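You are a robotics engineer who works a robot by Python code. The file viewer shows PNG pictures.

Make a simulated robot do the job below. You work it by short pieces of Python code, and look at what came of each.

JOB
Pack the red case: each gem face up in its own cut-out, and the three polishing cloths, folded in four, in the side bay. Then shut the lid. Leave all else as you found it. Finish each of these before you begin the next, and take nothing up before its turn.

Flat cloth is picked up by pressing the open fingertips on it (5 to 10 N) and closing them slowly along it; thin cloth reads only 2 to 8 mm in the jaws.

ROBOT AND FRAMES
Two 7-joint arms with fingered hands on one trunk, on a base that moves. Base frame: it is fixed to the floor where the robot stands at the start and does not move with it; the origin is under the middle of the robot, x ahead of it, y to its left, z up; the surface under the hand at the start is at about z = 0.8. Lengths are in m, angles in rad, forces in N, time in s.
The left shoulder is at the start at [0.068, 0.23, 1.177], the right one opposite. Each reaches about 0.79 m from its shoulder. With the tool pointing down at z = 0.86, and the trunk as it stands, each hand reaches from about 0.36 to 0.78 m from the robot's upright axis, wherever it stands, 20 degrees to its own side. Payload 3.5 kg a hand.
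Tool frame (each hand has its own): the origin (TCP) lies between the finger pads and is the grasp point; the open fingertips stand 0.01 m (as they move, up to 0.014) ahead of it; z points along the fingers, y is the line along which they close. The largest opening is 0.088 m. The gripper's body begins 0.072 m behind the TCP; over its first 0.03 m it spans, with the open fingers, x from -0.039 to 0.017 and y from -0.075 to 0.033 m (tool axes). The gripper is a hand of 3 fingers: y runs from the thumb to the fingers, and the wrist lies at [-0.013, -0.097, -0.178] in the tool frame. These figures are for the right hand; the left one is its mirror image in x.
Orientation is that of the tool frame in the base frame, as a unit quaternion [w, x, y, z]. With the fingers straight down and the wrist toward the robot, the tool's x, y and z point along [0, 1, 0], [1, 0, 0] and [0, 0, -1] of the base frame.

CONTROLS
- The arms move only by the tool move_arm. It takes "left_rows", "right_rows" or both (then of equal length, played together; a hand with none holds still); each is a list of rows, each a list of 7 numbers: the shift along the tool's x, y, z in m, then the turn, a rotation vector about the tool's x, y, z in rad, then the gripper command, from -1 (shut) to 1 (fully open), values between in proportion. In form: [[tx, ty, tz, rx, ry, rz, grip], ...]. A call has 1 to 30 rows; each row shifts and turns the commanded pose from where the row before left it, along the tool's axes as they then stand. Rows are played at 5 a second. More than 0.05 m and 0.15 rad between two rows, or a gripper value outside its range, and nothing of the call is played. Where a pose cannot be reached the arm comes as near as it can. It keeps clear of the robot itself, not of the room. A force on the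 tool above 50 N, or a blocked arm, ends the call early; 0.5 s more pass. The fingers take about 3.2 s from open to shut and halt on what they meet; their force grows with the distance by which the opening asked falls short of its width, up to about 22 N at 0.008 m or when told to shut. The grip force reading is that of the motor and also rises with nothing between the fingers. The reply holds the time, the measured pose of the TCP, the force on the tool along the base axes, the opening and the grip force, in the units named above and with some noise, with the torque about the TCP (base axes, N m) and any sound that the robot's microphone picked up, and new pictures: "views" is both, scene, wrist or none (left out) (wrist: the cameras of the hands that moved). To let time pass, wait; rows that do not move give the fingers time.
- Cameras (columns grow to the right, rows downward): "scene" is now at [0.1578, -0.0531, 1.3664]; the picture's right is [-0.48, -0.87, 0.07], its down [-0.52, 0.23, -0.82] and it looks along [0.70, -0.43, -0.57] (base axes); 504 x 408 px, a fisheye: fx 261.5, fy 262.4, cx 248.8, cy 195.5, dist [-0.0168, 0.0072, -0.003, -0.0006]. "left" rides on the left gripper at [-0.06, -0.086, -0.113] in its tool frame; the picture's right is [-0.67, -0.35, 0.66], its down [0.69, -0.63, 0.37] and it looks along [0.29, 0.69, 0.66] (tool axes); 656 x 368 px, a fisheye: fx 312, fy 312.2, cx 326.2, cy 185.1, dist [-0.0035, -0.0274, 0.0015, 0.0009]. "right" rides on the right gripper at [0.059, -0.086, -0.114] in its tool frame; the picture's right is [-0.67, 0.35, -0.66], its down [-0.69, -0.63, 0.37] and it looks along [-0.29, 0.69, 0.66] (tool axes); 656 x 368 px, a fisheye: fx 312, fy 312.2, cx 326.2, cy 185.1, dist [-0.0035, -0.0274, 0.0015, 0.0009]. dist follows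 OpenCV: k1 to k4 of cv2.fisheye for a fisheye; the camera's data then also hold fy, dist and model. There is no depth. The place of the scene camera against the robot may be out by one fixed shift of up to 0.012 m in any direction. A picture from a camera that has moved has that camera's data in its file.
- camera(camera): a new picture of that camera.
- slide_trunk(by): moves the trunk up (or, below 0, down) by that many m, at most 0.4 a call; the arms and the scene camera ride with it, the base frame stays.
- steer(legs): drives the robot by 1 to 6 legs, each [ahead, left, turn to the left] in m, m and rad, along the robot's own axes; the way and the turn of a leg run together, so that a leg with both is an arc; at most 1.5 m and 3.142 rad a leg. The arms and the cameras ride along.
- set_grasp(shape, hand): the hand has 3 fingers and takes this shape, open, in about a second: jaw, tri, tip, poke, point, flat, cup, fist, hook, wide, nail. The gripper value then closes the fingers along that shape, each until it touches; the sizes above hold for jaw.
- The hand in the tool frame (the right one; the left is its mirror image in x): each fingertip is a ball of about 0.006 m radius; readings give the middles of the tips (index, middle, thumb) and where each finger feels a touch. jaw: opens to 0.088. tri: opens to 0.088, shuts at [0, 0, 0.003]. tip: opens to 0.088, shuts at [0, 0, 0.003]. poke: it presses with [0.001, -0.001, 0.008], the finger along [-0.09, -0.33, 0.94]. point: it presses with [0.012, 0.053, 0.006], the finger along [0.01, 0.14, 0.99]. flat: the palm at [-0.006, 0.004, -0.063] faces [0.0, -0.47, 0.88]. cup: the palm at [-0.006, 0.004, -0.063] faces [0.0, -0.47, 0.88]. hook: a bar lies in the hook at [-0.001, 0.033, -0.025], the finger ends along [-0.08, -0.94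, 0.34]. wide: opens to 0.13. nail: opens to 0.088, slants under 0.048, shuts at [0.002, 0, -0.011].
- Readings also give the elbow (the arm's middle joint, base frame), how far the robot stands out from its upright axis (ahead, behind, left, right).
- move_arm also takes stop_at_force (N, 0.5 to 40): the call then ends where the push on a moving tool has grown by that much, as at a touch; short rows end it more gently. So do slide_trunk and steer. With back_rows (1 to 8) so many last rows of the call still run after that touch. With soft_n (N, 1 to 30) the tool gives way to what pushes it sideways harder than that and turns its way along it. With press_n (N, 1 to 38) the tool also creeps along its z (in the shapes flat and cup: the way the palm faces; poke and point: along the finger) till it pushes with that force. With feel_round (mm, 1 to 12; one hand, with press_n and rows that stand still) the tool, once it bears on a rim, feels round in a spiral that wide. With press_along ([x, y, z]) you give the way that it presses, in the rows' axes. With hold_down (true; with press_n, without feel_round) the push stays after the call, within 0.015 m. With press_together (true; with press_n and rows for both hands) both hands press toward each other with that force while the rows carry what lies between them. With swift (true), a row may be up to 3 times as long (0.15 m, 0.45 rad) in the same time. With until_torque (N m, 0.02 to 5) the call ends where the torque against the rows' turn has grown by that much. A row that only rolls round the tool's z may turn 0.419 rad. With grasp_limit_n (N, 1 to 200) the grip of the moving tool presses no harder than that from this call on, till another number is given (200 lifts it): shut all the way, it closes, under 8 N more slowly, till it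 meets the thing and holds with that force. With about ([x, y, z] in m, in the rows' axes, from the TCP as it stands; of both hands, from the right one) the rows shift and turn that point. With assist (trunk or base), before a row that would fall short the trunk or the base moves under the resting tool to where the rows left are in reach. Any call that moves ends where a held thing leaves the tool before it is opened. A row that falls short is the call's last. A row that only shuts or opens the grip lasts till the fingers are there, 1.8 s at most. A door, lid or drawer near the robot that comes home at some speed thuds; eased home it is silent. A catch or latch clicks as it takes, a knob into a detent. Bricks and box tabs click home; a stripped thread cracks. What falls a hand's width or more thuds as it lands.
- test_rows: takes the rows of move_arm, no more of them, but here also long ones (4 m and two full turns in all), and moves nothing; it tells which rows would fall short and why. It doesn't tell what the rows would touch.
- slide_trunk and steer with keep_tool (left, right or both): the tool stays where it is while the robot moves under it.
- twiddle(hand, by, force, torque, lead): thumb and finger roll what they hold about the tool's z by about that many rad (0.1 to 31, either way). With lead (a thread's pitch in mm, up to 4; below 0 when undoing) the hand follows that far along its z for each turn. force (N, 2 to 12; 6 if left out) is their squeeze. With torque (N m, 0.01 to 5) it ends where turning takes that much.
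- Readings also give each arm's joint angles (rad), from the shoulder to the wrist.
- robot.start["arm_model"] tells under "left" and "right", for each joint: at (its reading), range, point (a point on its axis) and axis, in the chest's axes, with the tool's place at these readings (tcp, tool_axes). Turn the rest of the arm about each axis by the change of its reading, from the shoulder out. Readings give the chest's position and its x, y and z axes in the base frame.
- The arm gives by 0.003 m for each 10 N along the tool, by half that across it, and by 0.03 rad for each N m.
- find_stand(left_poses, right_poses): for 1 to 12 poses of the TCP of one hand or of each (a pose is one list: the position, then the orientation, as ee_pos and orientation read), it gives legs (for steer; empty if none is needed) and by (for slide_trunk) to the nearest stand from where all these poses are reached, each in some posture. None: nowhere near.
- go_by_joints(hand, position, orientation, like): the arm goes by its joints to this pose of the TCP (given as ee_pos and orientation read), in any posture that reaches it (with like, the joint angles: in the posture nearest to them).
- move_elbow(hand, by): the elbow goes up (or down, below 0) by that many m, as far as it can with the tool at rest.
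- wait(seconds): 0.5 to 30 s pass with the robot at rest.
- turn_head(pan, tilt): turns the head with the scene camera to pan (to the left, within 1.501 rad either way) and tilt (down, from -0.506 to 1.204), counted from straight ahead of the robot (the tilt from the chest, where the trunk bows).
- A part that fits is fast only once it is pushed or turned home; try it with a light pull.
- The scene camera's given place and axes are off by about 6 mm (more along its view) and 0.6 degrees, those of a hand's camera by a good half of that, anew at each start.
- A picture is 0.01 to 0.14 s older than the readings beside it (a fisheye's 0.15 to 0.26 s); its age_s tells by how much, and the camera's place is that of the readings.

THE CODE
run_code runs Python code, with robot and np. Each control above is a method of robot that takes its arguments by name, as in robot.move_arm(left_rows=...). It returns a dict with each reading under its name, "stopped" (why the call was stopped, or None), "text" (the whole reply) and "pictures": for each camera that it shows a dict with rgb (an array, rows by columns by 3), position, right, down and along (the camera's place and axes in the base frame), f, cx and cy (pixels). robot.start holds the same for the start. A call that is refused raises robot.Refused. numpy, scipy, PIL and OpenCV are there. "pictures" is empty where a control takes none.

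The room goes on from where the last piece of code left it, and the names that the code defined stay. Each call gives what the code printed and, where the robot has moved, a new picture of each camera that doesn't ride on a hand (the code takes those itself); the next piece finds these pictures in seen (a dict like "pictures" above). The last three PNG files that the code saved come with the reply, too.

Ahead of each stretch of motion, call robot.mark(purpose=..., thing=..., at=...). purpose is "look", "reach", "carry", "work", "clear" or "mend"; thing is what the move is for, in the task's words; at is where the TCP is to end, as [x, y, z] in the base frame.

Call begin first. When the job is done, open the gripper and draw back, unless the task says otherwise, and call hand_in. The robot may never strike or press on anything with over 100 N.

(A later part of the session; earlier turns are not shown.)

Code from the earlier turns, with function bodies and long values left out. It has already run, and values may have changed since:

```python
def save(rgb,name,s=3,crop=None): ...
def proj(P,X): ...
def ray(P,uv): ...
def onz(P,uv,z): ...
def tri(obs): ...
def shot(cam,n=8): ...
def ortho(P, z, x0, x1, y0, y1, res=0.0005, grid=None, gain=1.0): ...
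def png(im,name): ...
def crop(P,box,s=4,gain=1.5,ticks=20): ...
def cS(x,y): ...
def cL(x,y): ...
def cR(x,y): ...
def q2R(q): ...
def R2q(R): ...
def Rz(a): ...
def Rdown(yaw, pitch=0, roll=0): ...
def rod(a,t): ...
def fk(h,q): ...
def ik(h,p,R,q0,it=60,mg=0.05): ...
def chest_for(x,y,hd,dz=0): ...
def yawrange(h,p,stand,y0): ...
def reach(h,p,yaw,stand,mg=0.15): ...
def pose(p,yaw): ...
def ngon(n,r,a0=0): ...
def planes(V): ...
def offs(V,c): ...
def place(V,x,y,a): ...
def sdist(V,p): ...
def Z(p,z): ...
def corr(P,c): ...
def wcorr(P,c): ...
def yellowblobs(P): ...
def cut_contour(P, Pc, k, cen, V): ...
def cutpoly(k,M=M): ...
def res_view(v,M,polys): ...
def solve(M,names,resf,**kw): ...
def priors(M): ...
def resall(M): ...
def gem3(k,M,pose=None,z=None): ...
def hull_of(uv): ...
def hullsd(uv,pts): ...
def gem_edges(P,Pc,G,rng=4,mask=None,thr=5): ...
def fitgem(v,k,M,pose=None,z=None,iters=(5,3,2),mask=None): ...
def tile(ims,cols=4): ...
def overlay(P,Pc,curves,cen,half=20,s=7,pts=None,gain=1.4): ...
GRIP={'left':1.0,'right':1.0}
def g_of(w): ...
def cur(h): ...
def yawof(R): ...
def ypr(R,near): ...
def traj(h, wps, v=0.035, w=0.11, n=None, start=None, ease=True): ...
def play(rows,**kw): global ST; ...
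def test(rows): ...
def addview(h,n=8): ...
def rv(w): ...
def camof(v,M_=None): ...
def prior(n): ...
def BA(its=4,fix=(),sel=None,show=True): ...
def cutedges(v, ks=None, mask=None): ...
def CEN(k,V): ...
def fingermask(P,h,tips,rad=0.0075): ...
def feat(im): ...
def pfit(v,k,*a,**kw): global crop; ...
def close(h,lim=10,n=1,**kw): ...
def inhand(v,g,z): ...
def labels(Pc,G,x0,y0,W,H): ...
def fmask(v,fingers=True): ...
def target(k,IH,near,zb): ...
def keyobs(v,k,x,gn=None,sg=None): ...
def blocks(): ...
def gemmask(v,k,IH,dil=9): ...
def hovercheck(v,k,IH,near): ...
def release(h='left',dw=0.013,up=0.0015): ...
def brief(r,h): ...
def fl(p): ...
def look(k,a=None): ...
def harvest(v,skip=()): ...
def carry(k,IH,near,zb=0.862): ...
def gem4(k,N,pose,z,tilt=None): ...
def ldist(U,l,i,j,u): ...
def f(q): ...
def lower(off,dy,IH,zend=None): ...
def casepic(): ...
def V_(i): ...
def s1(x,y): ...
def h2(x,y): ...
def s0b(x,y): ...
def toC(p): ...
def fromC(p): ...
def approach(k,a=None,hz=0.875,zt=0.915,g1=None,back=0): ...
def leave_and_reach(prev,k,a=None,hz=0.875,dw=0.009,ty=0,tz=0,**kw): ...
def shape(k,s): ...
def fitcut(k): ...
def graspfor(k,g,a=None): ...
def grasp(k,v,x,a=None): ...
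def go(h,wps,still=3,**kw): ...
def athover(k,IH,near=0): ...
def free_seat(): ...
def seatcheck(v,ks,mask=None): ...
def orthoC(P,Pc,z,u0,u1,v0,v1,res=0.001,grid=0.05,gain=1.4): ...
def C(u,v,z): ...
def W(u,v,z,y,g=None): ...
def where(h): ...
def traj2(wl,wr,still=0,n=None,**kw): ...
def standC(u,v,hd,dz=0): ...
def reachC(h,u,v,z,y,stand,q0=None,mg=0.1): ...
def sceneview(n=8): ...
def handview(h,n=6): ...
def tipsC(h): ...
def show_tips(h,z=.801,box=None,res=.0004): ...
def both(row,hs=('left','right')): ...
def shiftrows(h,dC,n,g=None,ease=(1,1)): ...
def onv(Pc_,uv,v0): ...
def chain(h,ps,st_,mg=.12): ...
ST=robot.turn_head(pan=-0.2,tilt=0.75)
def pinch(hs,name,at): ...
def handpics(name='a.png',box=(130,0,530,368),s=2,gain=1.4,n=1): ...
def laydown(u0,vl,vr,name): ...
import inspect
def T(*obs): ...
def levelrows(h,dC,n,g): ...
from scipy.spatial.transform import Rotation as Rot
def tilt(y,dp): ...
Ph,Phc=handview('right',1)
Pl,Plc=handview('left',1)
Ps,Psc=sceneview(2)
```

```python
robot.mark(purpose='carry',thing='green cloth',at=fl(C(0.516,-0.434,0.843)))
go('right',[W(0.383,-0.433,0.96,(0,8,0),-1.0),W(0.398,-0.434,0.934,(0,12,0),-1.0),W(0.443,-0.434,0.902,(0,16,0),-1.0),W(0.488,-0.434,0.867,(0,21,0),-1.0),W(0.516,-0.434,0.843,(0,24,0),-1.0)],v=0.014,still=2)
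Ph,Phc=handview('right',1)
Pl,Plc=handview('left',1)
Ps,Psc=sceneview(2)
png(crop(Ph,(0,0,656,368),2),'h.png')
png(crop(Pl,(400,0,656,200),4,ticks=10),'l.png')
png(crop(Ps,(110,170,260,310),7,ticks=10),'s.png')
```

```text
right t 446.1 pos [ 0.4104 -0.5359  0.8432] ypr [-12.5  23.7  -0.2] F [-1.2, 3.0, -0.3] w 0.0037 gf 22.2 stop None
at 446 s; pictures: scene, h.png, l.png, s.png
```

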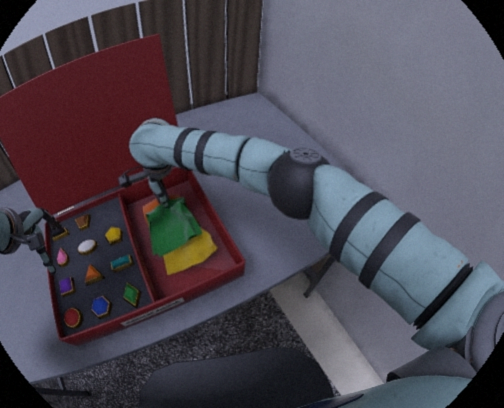

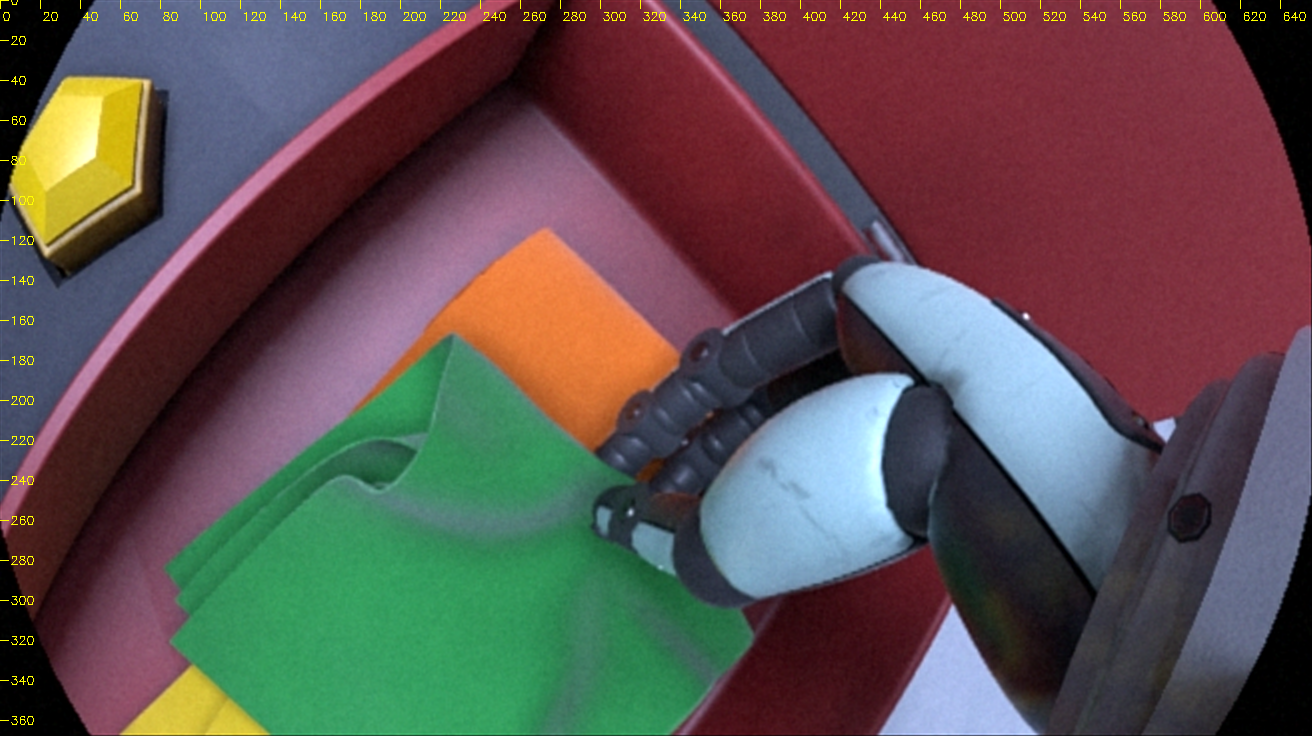

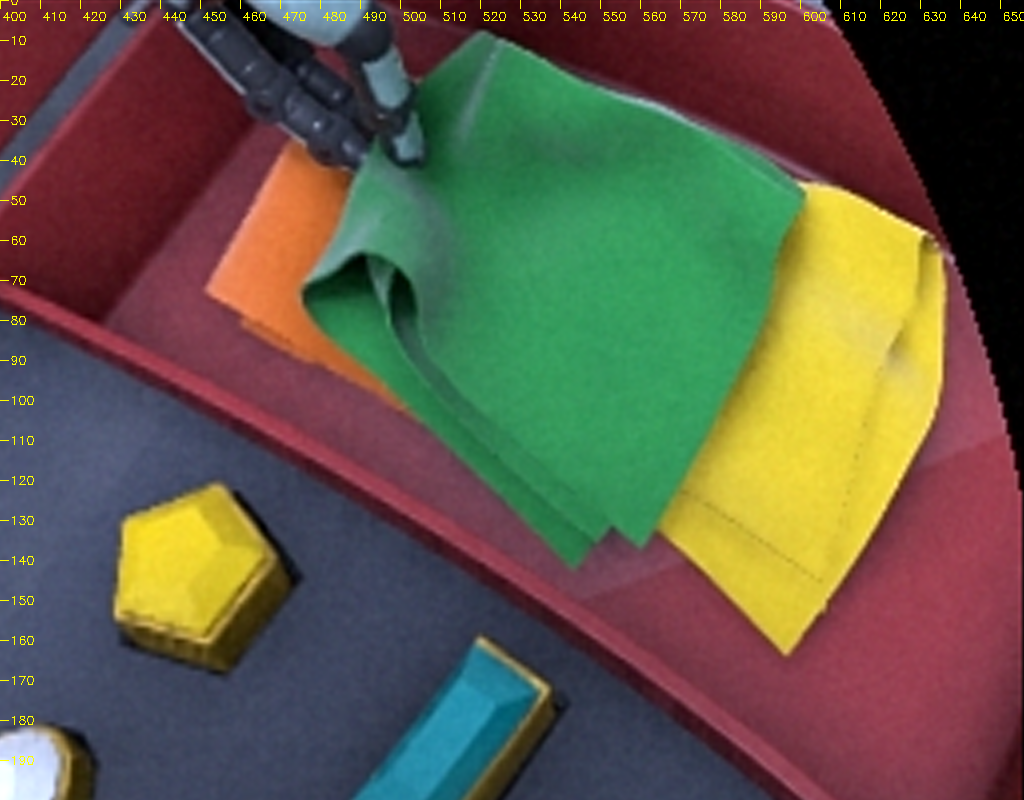

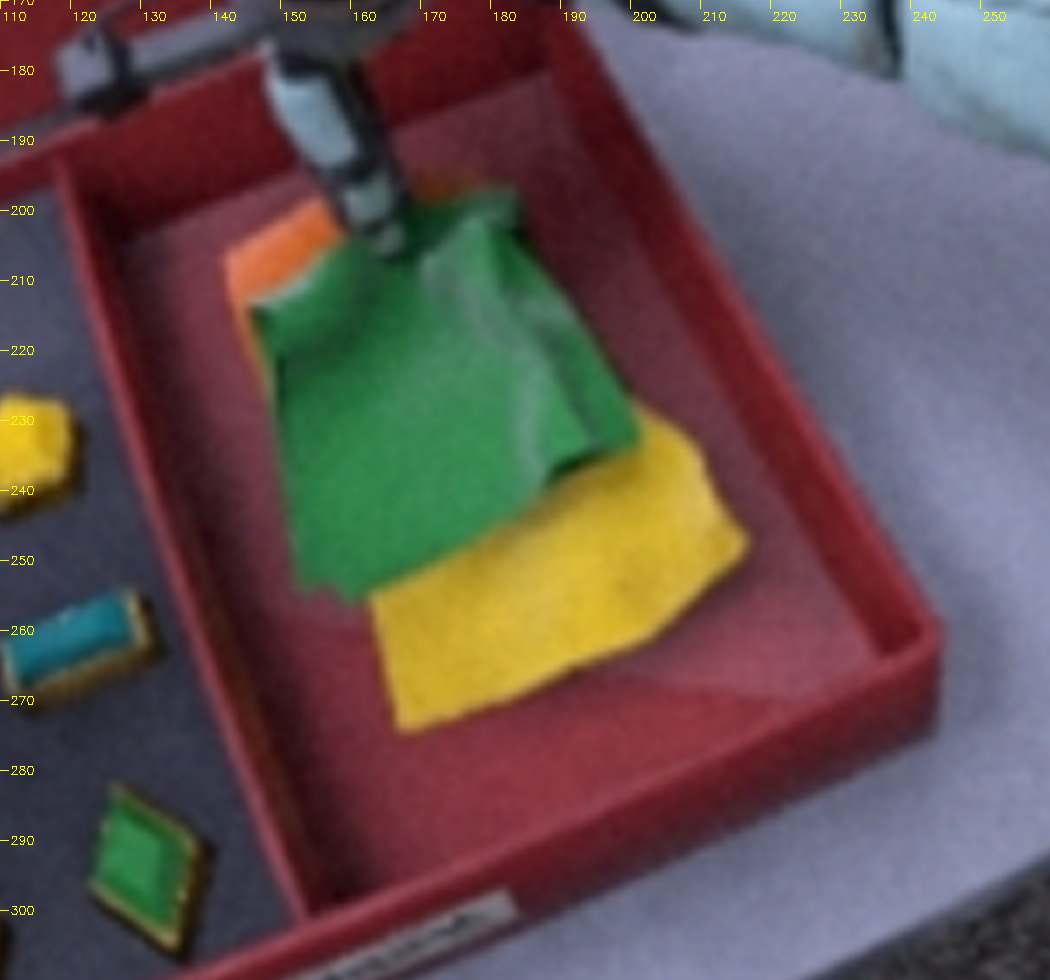

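```python
robot.mark(purpose='clear',thing='green cloth',at=fl(C(0.50,-0.45,0.94)))
play({'right':[[0,0,0,0,0,0,g_of(0.026)]]})
go('right',[W(0.521,-0.434,0.856,(0,16,0),g_of(0.036)),W(0.518,-0.436,0.895,(0,8,0),g_of(0.045)),W(0.50,-0.45,0.94,(0,4,0),g_of(0.055))],v=0.018,still=2)
Ph,Phc=handview('right',3)
Pl,Plc=handview('left',4)
Ps,Psc=sceneview(4)
png(crop(Ph,(0,0,656,368),2),'h.png')
png(crop(Pl,(400,0,656,200),4,ticks=10),'l.png')
png(crop(Ps,(110,170,260,310),7,ticks=10),'s.png')
```

```text
right t 447.6 pos [ 0.4103 -0.536   0.8432] ypr [-12.5  23.7  -0.2] F [-0.9, 3.0, -0.3] w 0.0253 gf 0.1 stop None
right t 449.9 pos [ 0.3915 -0.5474  0.9406] ypr [-12.6   4.4  -0.2] F [1.4, 1.7, -0.9] w 0.0561 gf 0.0 stop None
at 450 s; pictures: scene, h.png, l.png, s.png
```

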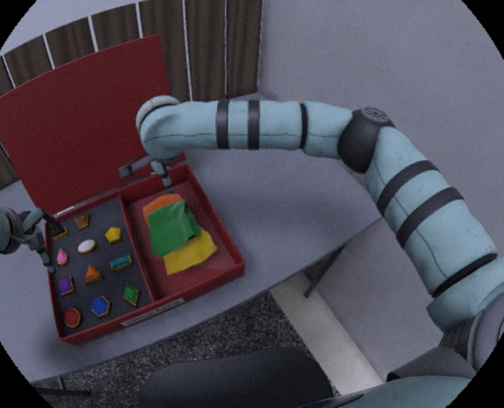

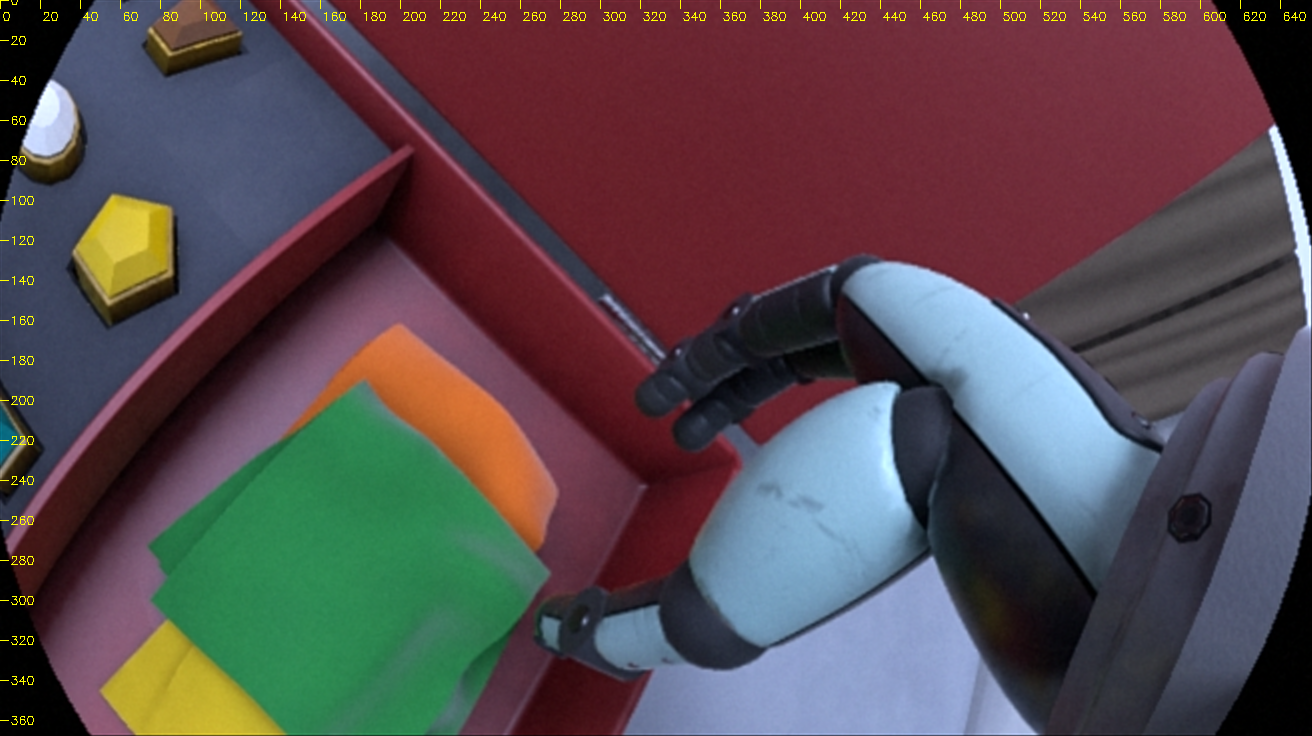

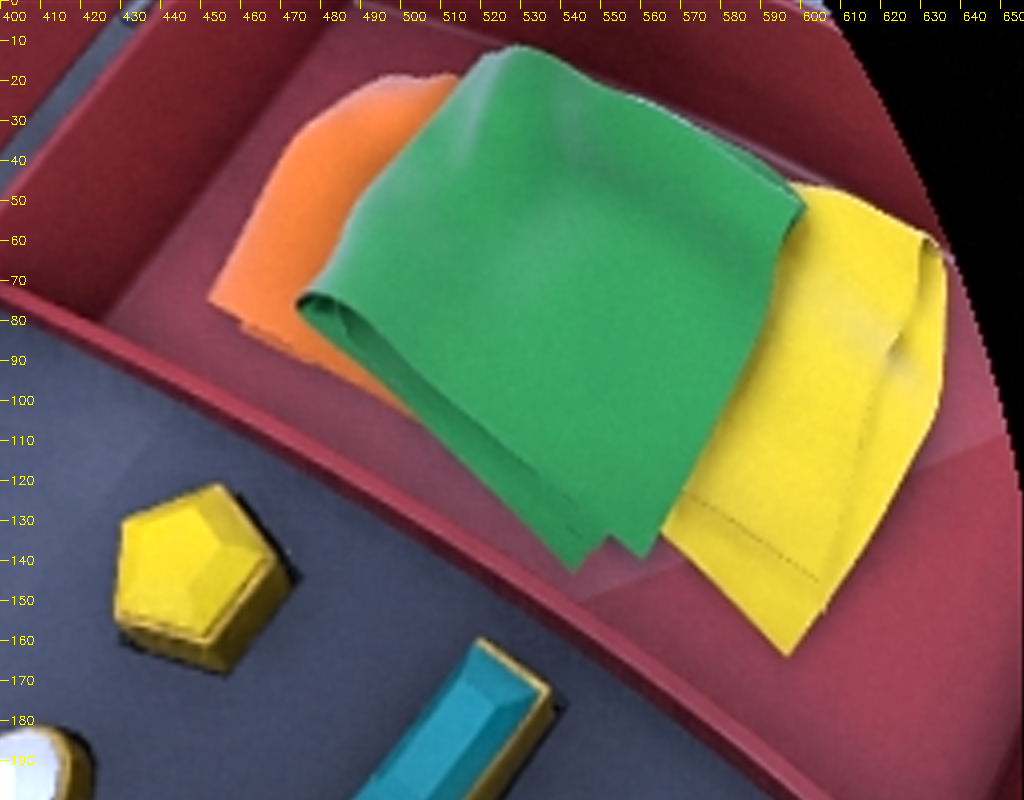

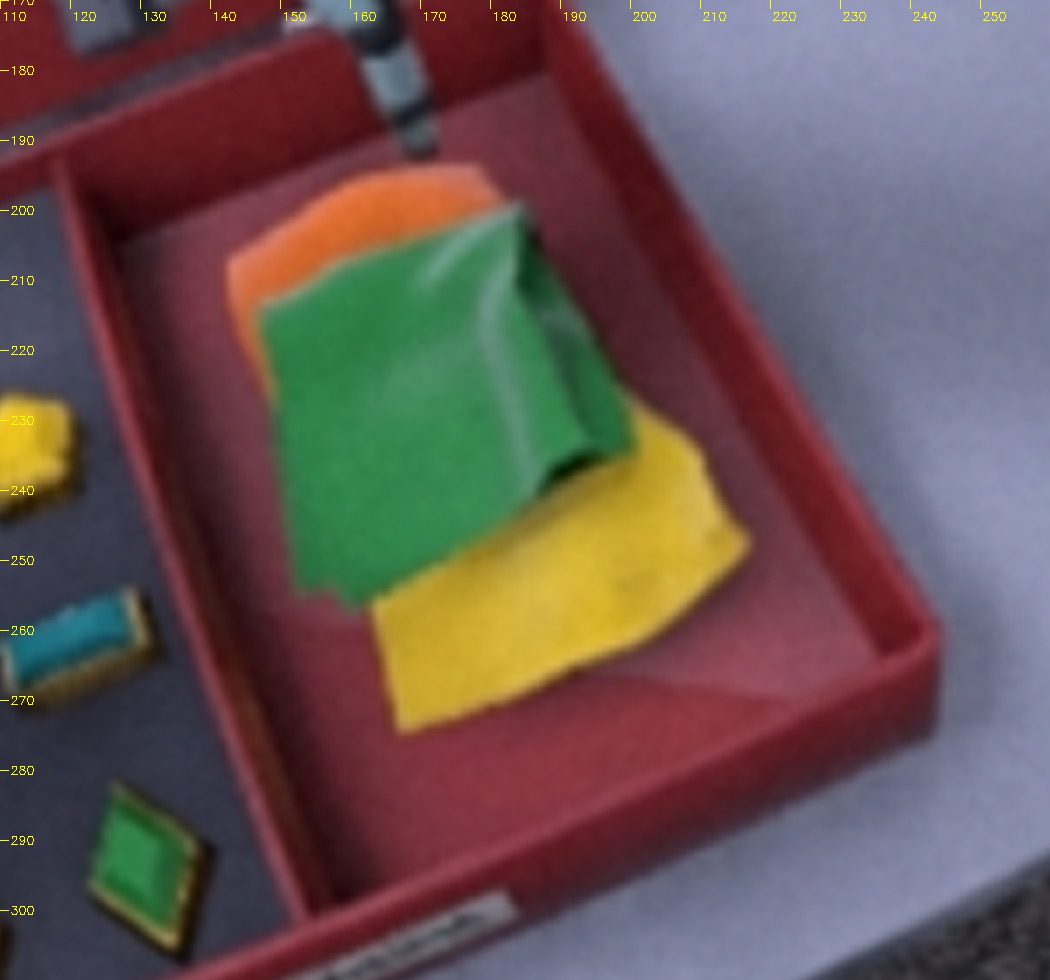

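```python
print('green far-right',T((Plc,(531,12)),(Phc,(274,287)),(Psc,(184.5,199))))
print('green near-right',T((Plc,(601,52)),(Psc,(194.5,234))))
print('green fold-left',T((Plc,(474,75)),(Phc,(182,190)),(Psc,(146.5,214))))
print('green near-left',T((Plc,(561,140)),(Phc,(75,299)),(Psc,(160.5,257))))
png(crop(Ps,(0,0,280,360),3),'s.png')
png(crop(Pl,(0,0,656,368),2),'l.png')
print(ST['text'][-1400:])
```

```text
green far-right (array([ 0.5009, -0.4845,  0.8478]), [array([-4.9, -0.9]), array([-1.4,  6.9]), array([0.2, 0.2])])
green near-right (array([ 0.3966, -0.4676,  0.8527]), [array([-0.1, -0.1]), array([0. , 0.1])])
green fold-left (array([ 0.5257, -0.3833,  0.8226]), [array([0.4, 0.7]), array([-0.3,  0.2]), array([-0. , -0.5])])
green near-left (array([ 0.4034, -0.3739,  0.808 ]), [array([ 0.6, -0.3]), array([2.4, 1.3]), array([-1. ,  0.5])])
time_s: 449.9
left_ee_pos: [0.3583, -0.2829, 0.9847]
left_orientation: [-0.029, 0.822, 0.569, -0.02]
left_force: [-0.6, 0.9, -0.6]
left_mean force: [-0.51, 0.89, -0.38]
left_ft_torque: [-0.14, -0.14, -0.21]
left_grip_width: 0.0823
left_gripper_force: 0.0
left_shape: jaw
left_fingertips: [[-0.0052, 0.048, 0.0028], [0.0098, 0.0508, 0.0029], [0.0005, -0.0511, 0.0012]]
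left_joint angles: [0.48, 0.937, -0.003, 2.512, 1.995, -2.695, 2.131]
left_elbow: [0.28, -0.015, 0.99]
right_ee_pos: [0.3915, -0.5474, 0.9406]
right_orientation: [-0.029, 0.78, 0.625, -0.025]
right_force: [1.4, 1.7, -0.9]
right_mean force: [1.06, 1.44, -1.05]
right_ft_torque: [-0.12, 0.1, -0.36]
right_grip_width: 0.0561
right_gripper_force: 0.0
right_shape: jaw
right_fingertips: [[0.0047, 0.0337, 0.0042], [-0.0101, 0.0335, 0.0034], [-0.0002, -0.0333, 0.0034]]
right_joint angles: [1.592, 0.429, -1.292, 1.459, 1.419, -1.494, 1.557]
right_elbow: [0.089, -0.729, 1.138]
right joints allow a turn about the tool's z of: [1.396, -1.745]
trunk travel left (down, up): [-0.227, 0.227]
robot x, y, heading: [-0.1101, -0.332, -0.538]
stands out: [0.61, 0.25, 0.55, 0.31]
chest position: [-0.1001, -0.3368, 1.1532]
chest axes: [[0.8533, -0.5028, -0.1384], [0.5076, 0.8616, -0.0006], [0.1196, -0.0698, 0.9904]]
head pan, tilt: [-0.201, 0.749]
at 450 s; pictures: s.png, l.png
```

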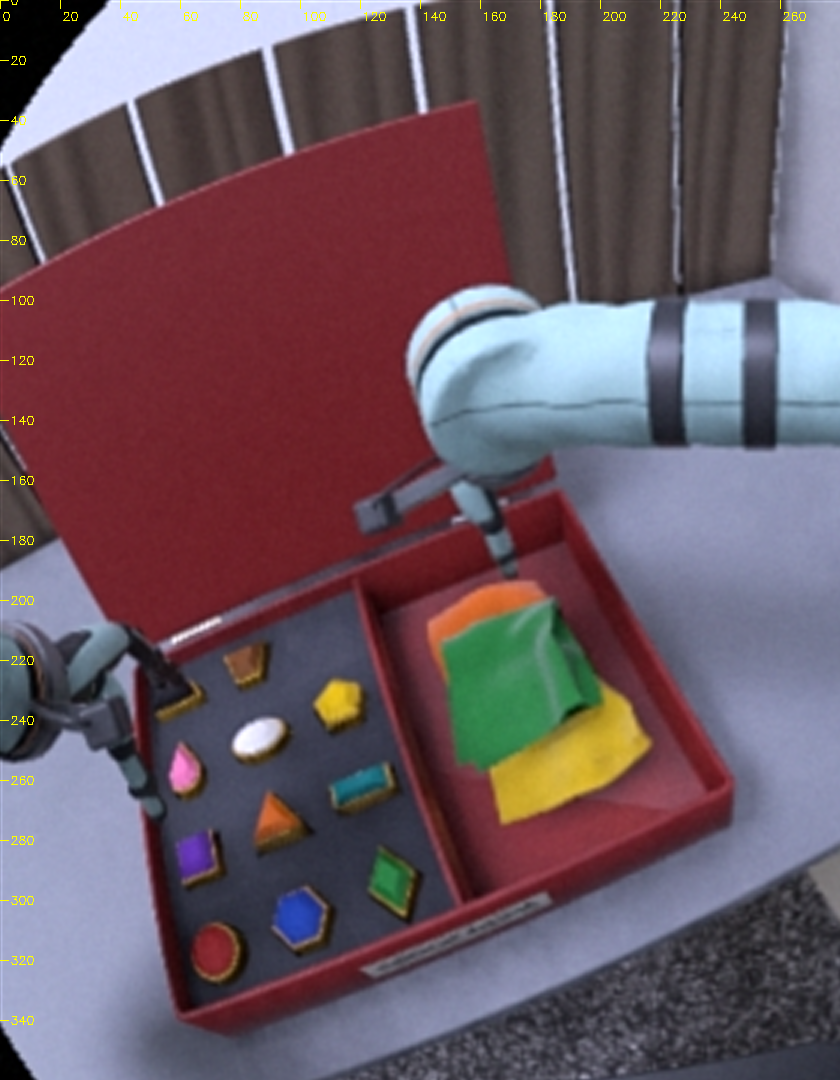

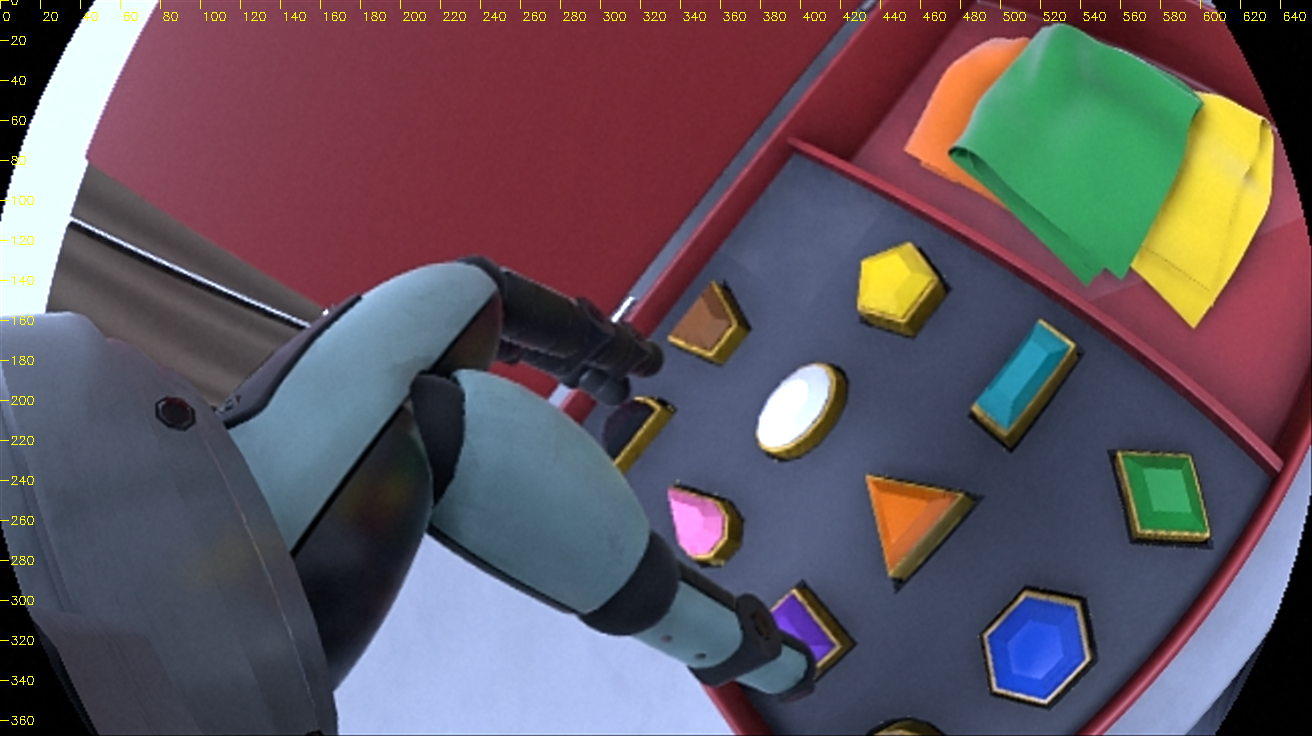

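```python
Ph,Phc=handview('right',6)
Pl,Plc=handview('left',6)
Ps,Psc=sceneview(8)
def pad(im,H,Wd):
    o=np.zeros((H,Wd,3),im.dtype); o[:im.shape[0],:im.shape[1]]=im[:H,:Wd]; return o
a=crop(Ph,(280,130,400,250),5,ticks=10)
b=crop(Pl,(260,120,380,240),5,ticks=10)
c=crop(Ps,(130,130,205,205),8,ticks=10)
d=crop(Ps,(30,180,105,255),8,ticks=10)
png(tile([a,b,c,d],2),'a.png')
a=crop(Ps,(130,10,190,70),10,ticks=10)
b=crop(Pl,(10,40,110,140),6,ticks=10)
png(tile([a,b],2),'b.png')
```

```text
at 450 s; pictures: a.png, b.png
```

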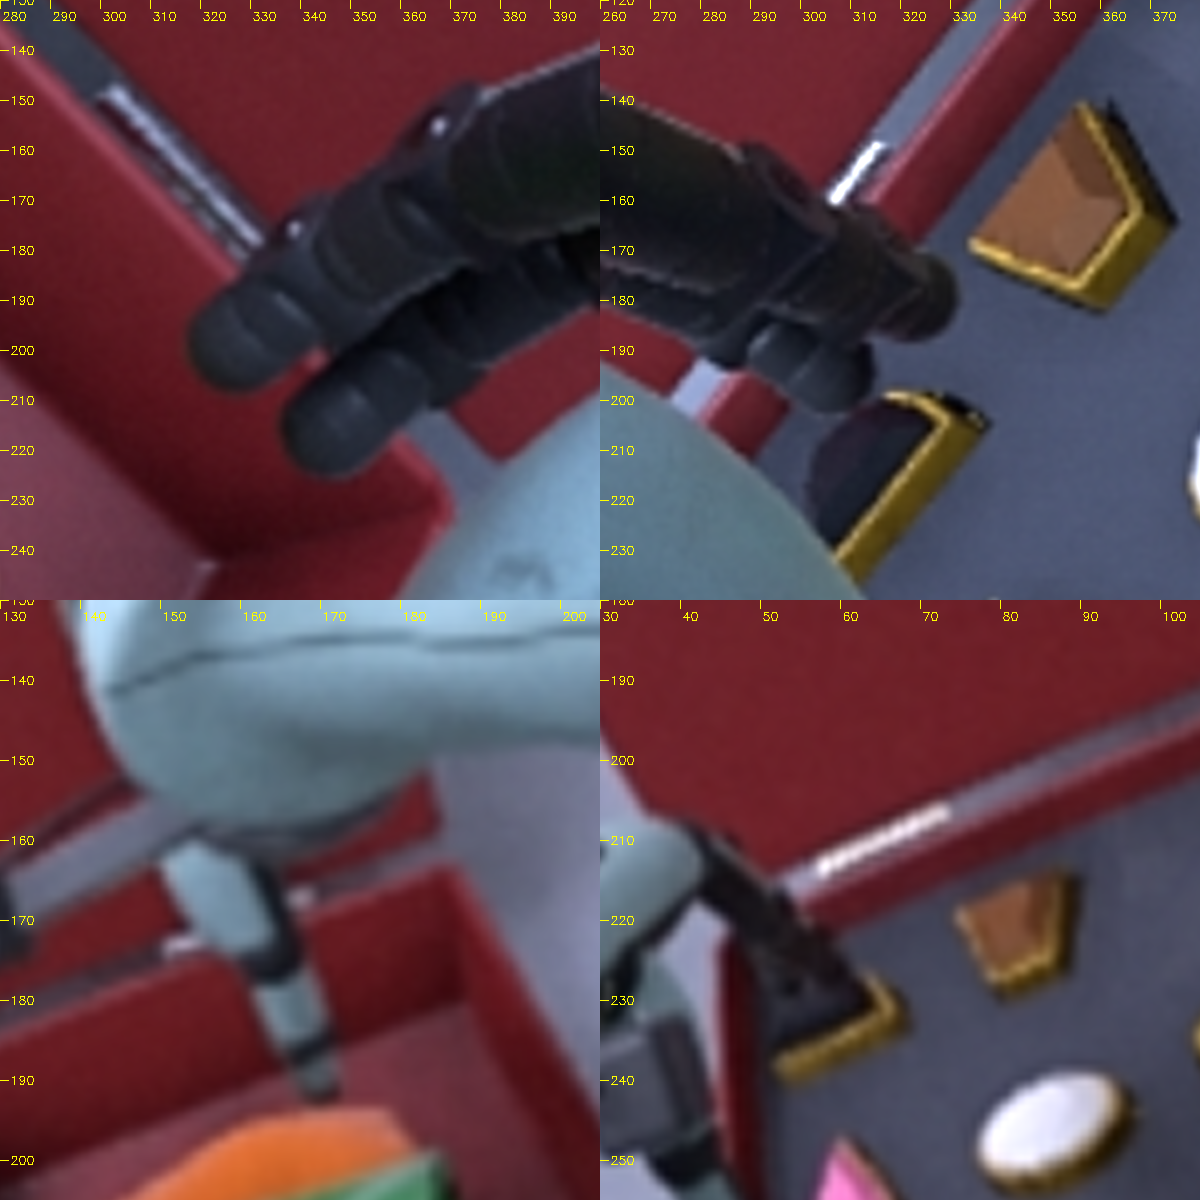

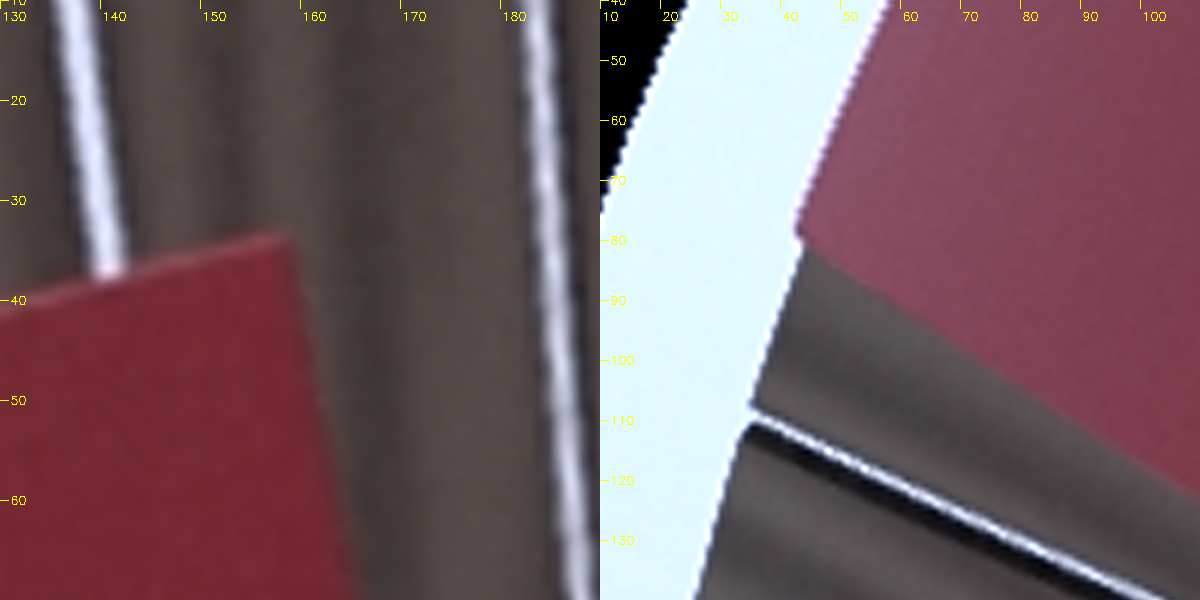

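```python
print('R knuckle left end',T((Phc,(301,149)),(Psc,(150.5,173.8))))
print('L knuckle right end',T((Plc,(316,149.5)),(Psc,(73.5,206.3))))
print('lid bottom right',T((Phc,(379.5,222.5)),(Psc,(185,159))))
print('case rear right',T((Phc,(368,226)),(Psc,(186.5,163))))
def onv(Pc_,uv,v):
    o,d=ray(Pc_,uv) if isinstance(ray(Pc_,uv),tuple) else (np.array(Pc_['position']),ray(Pc_,uv))
    o2=toC(o); d2=toC(o+d)-o2
    return o2+d2*(v-o2[1])/d2[1]
for v in (-0.528,-0.531,-0.534): print('top right on v',v,onv(Psc,(159,33),v))
for v in (-0.099,-0.102,-0.105): print('top left on v',v,onv(Plc,(42,79),v))
# top edge: the line u,z const; intersect the two rays in the u-z plane
def uzray(Pc_,uv):
    a=onv(Pc_,uv,-0.1);b=onv(Pc_,uv,-0.5); d=(b-a)[[0,2]]; return a[[0,2]],d/np.linalg.norm(d)
(p1,d1),(p2,d2)=uzray(Psc,(159,33)),uzray(Plc,(42,79))
s=np.linalg.solve(np.array([d1,-d2]).T,p2-p1); print('top edge',p1+s[0]*d1)
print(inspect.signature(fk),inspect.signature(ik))
print(robot.start['arm_model']['right'].keys() if isinstance(robot.start['arm_model']['right'],dict) else type(robot.start['arm_model']['right']))
```

```text
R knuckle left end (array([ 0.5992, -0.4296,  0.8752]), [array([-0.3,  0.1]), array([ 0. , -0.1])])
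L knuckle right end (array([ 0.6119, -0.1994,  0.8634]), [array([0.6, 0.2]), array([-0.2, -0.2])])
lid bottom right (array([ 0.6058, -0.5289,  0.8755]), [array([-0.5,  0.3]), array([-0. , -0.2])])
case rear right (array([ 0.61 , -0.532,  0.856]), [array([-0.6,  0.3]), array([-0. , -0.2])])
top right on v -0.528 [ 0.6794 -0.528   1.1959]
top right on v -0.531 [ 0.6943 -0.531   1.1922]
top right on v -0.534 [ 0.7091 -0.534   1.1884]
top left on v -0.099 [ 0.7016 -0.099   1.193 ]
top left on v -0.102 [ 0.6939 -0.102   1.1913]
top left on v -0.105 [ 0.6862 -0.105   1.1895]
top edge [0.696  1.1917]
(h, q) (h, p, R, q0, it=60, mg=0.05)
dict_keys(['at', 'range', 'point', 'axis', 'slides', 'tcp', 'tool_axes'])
at 450 s; pictures: none, as the robot has not moved
```

```python
from scipy.spatial.transform import Slerp
from scipy.interpolate import CubicSpline, PchipInterpolator
RZ=np.array([C(1,0,0)-C(0,0,0),C(0,1,0)-C(0,0,0),[0,0,1]]).T   # table -> base
def curT(h):
    return toC(np.array(ST[h+'_ee_pos'])), RZ.T@q2R(ST[h+'_orientation'])
def frame(z,y):
    z=np.array(z,float);z/=np.linalg.norm(z);y=np.array(y,float);y-=z*(y@z);y/=np.linalg.norm(y)
    return np.array([np.cross(y,z),y,z]).T
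def prow(h,poses,start=None):
    p0,R0=curT(h) if start is None else start
    rows=[]
    for p,R,g in poses:
        rows.append(fl(R0.T@(np.array(p)-p0))+fl(Rot.from_matrix(R0.T@R).as_rotvec())+[float(g)])
        p0,R0=np.array(p),R
    return rows
HU,HZ=0.605,0.868
def lidpt(th,r,n,v):
    t=np.radians(th); return np.array([HU-r*np.cos(t)+n*np.sin(t),v,HZ+r*np.sin(t)+n*np.cos(t)])
def lidR(h,th,fw0=28,fw1=25,dn1=27,el0=0,el1=62):
    s=1 if h=='right' else -1
    k=(105-th)/105
    fw=np.radians(fw0+(fw1-fw0)*k); dn=np.radians(dn1*k); el=np.radians(el0+(el1-el0)*k)
    z=[np.sin(fw)*np.cos(dn),s*np.cos(fw)*np.cos(dn),-np.sin(dn)]
    R=frame(z,[np.cos(fw),-s*np.sin(fw),0]); up=np.cross(R[:,1],R[:,2]); up=up*np.sign(up[2])
    return frame(z,R[:,1]*np.cos(el)+up*np.sin(el))
for h,v in (('right',-0.512),('left',-0.121)):
    s=1 if h=='right' else -1
    p0,R0=curT(h)
    Rs=lidR(h,105); ps=lidpt(105,0.315,0.004,v)
    sl=Slerp([0,1],Rot.from_matrix([R0,Rs]))
    pre=ps+np.array([-0.01,-s*0.06,0])
    ap=[(p0+(pre-p0)*k+np.array([-0.05,-s*0.05,0])*np.sin(np.pi*k),sl(k).as_matrix(),0.5) for k in (0.2,0.4,0.6,0.8,1)]+[(ps,Rs,0)]
    arc=[(lidpt(th,0.315,0.004,v),lidR(h,th),0) for th in np.linspace(98,1,15)]
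    rows=prow(h,ap+arc)
    print(h,'turn',np.degrees(Rot.from_matrix(R0.T@Rs).magnitude()),test({h:rows})[:500])
    p,R,_=arc[-1]
    print(R.round(2),'wrist',p+R@[-s*0.013,-0.097,-0.178],'cam',p+R@[s*0.059,-0.086,-0.114])
```

```text
right turn 94.58098061225745 every row is in reach
right fingertips at the last pose, as now bent (base frame): [[0.192, -0.555, 0.903], [0.2, -0.567, 0.897], [0.153, -0.561, 0.848]]
[[-0.7   0.6   0.38]
 [ 0.57  0.16  0.81]
 [ 0.43  0.78 -0.45]] wrist [ 0.1738 -0.6785  0.876 ] cam [ 0.1538 -0.5842  0.8866]
left turn 96.77620114784438 every row is in reach
left fingertips at the last pose, as now bent (base frame): [[0.279, -0.2, 0.915], [0.293, -0.195, 0.911], [0.228, -0.169, 0.836]]
[[ 0.7   0.6   0.38]
 [ 0.57 -0.16 -0.81]
 [-0.43  0.78 -0.45]] wrist [0.1738 0.0455 0.876 ] cam [ 0.1538 -0.0488  0.8866]
at 450 s; pictures: scene
```

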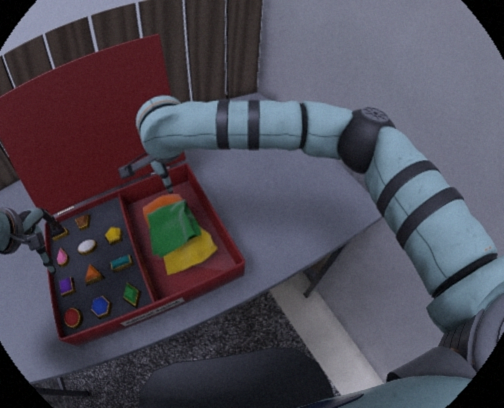

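```python
def path(h,keys,n,ease=True):
    # keys: list of (p,R,g) after the present pose; smooth, evenly timed
    p0,R0=curT(h)
    Ps_=np.array([p0]+[k[0] for k in keys]); Rs_=[R0]+[k[1] for k in keys]; G=[GRIP[h]]+[k[2] for k in keys]
    d=[0]
    for i in range(1,len(Ps_)):
        d.append(d[-1]+max(np.linalg.norm(Ps_[i]-Ps_[i-1]),0.25*Rot.from_matrix(Rs_[i-1].T@Rs_[i]).magnitude(),1e-4))
    d=np.array(d)
    w=np.minimum(1,np.minimum(np.arange(n)+0.7,n-np.arange(n)-0.3)/2.5) if ease else np.ones(n)
    s=np.cumsum(w)/w.sum()*d[-1]; s[-1]=d[-1]
    P_=PchipInterpolator(d,Ps_)(s); sl=Slerp(d,Rot.from_matrix(Rs_))
    return [(P_[i],sl(s[i]).as_matrix(),float(np.interp(s[i],d,G))) for i in range(n)]
p0,R0=curT('right'); Rs=lidR('right',105)
sl=Slerp([0,1],Rot.from_matrix([R0,Rs]))
g50=g_of(0.055)
pre=np.array([0.684,-0.578,1.171])
kr=[(np.array([0.485,-0.53,1.0]),sl(0.22).as_matrix(),g50),(np.array([0.545,-0.605,1.10]),sl(0.58).as_matrix(),g50),(np.array([0.645,-0.61,1.165]),sl(0.93).as_matrix(),g50),(pre,Rs,g50)]
N=20
pr=path('right',kr,N)
pl=path('left',[(np.array([0.385,-0.09,0.995]),Rdown(-6,3,0),1.0),(np.array([0.35,0.025,1.0]),Rdown(-4,2,0),1.0)],N)
rows={'right':prow('right',pr),'left':prow('left',pl)}
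for h in rows: rows[h]+= [[0,0,0,0,0,0,rows[h][-1][6]]]*2
A=np.array(rows['right']); print(np.linalg.norm(A[:,:3],axis=1).max(),np.linalg.norm(A[:,3:6],axis=1).max())
print(test(rows)[:400])
# clearance of hand points to the open lid
hp=np.array([[0.005,0.04,0.003],[-0.009,0.04,0.003],[0,-0.035,0.003],[0.01,0.05,-0.03],[0.02,0.033,-0.07],[0.059,-0.086,-0.114],[-0.013,-0.097,-0.178]])
t=np.radians(105); er=np.array([-np.cos(t),0,np.sin(t)]); nn=np.array([np.sin(t),0,np.cos(t)])
def dlid(X):
    q=X-np.array([HU,0,HZ]); r=q@er; n_=q@nn
    return np.linalg.norm([max(0,r-0.336,-r),max(0,-n_,n_-0.01),max(0,-0.531-X[1],X[1]+0.102)])
print([round(min(dlid(p+R@x) for x in hp),3) for p,R,g in pr])
```

```text
0.025941858067609576 0.09930855955052414
left hand would fall short: row 2, 3, 5 (row 2: joint 4 at its end (1 is at the shoulder); short by 0.007 m and 0.0 rad; another posture of the arm reaches the last pose; with assist the robot looks for a place from which the rows are in reach)
left fingertips at the last pose, as now bent (base frame): [[0.39, -0.07, 0.995], [0.396, -0.056, 0.995], [0.296, -0.038, 1.0]]
right fingertips at the la
[np.float64(0.08), np.float64(0.088), np.float64(0.097), np.float64(0.104), np.float64(0.11), np.float64(0.113), np.float64(0.115), np.float64(0.116), np.float64(0.116), np.float64(0.116), np.float64(0.114), np.float64(0.109), np.float64(0.105), np.float64(0.1), np.float64(0.096), np.float64(0.094), np.float64(0.089), np.float64(0.068), np.float64(0.049), np.float64(0.041)]
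at 450 s; pictures: scene
```

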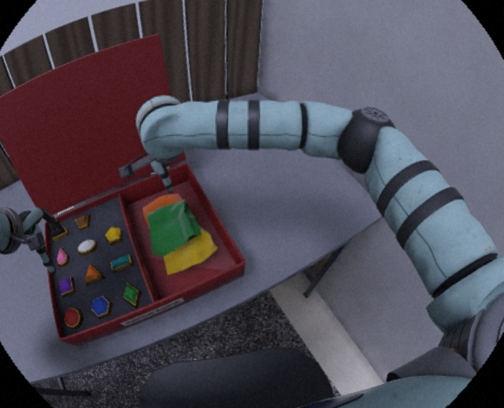

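```python
pl=path('left',[(np.array([0.425,-0.09,0.975]),Rdown(-4,5,0),1.0),(np.array([0.42,0.04,0.965]),Rdown(0,5,0),1.0)],N)
rows={'right':prow('right',pr),'left':prow('left',pl)}
for h in rows: rows[h]+= [[0,0,0,0,0,0,rows[h][-1][6]]]*2
t=test(rows);print(t[:300])
if t.startswith('every'):
    robot.mark(purpose='reach',thing='lid',at=fl(C(*pre)))
    play(rows)
    print(curT('right'),curT('left')[0],toC(np.array(ST['right_elbow'])),toC(np.array(ST['left_elbow'])),ST['right_joint angles'])
    Ph,Phc=handview('right',4)
    Pl,Plc=handview('left',4)
    Ps,Psc=sceneview(4)
    png(crop(Ph,(0,0,656,368),2),'h.png')
    png(crop(Pl,(0,0,656,368),2),'l.png')
    png(crop(Ps,(100,0,300,150),5,ticks=10),'s.png')
```

```text
every row is in reach
left fingertips at the last pose, as now bent (base frame): [[0.463, -0.067, 0.958], [0.468, -0.053, 0.958], [0.368, -0.041, 0.968]]
right fingertips at the last pose, as now bent (base frame): [[0.569, -0.731, 1.176], [0.569, -0.732, 1.161], [0.518, -0.688, 1.171]]
right t 455.0 pos [ 0.5419 -0.7128  1.1703] ypr [-40.5   0.1  90.2] F [-0.1, 0.9, -3.5] w 0.0561 gf 0.0 stop None
left t 455.0 pos [ 0.4171 -0.0522  0.9648] ypr [-12.3   5.2   0.2] F [-0.9, 0.0, -0.5] w 0.0823 gf 0.0 stop None
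(array([ 0.6833, -0.5787,  1.1703]), array([[-0.0005,  0.8829,  0.4695],
       [-0.004 , -0.4695,  0.8829],
       [ 1.    , -0.0014,  0.0038]])) [0.4185 0.0393 0.9648] [ 0.2316 -0.7077  1.097 ] [0.1351 0.0883 0.947 ] [1.398, 0.405, -0.522, 0.813, 1.826, -0.461, 0.888]
at 455 s; pictures: scene, h.png, l.png, s.png
```

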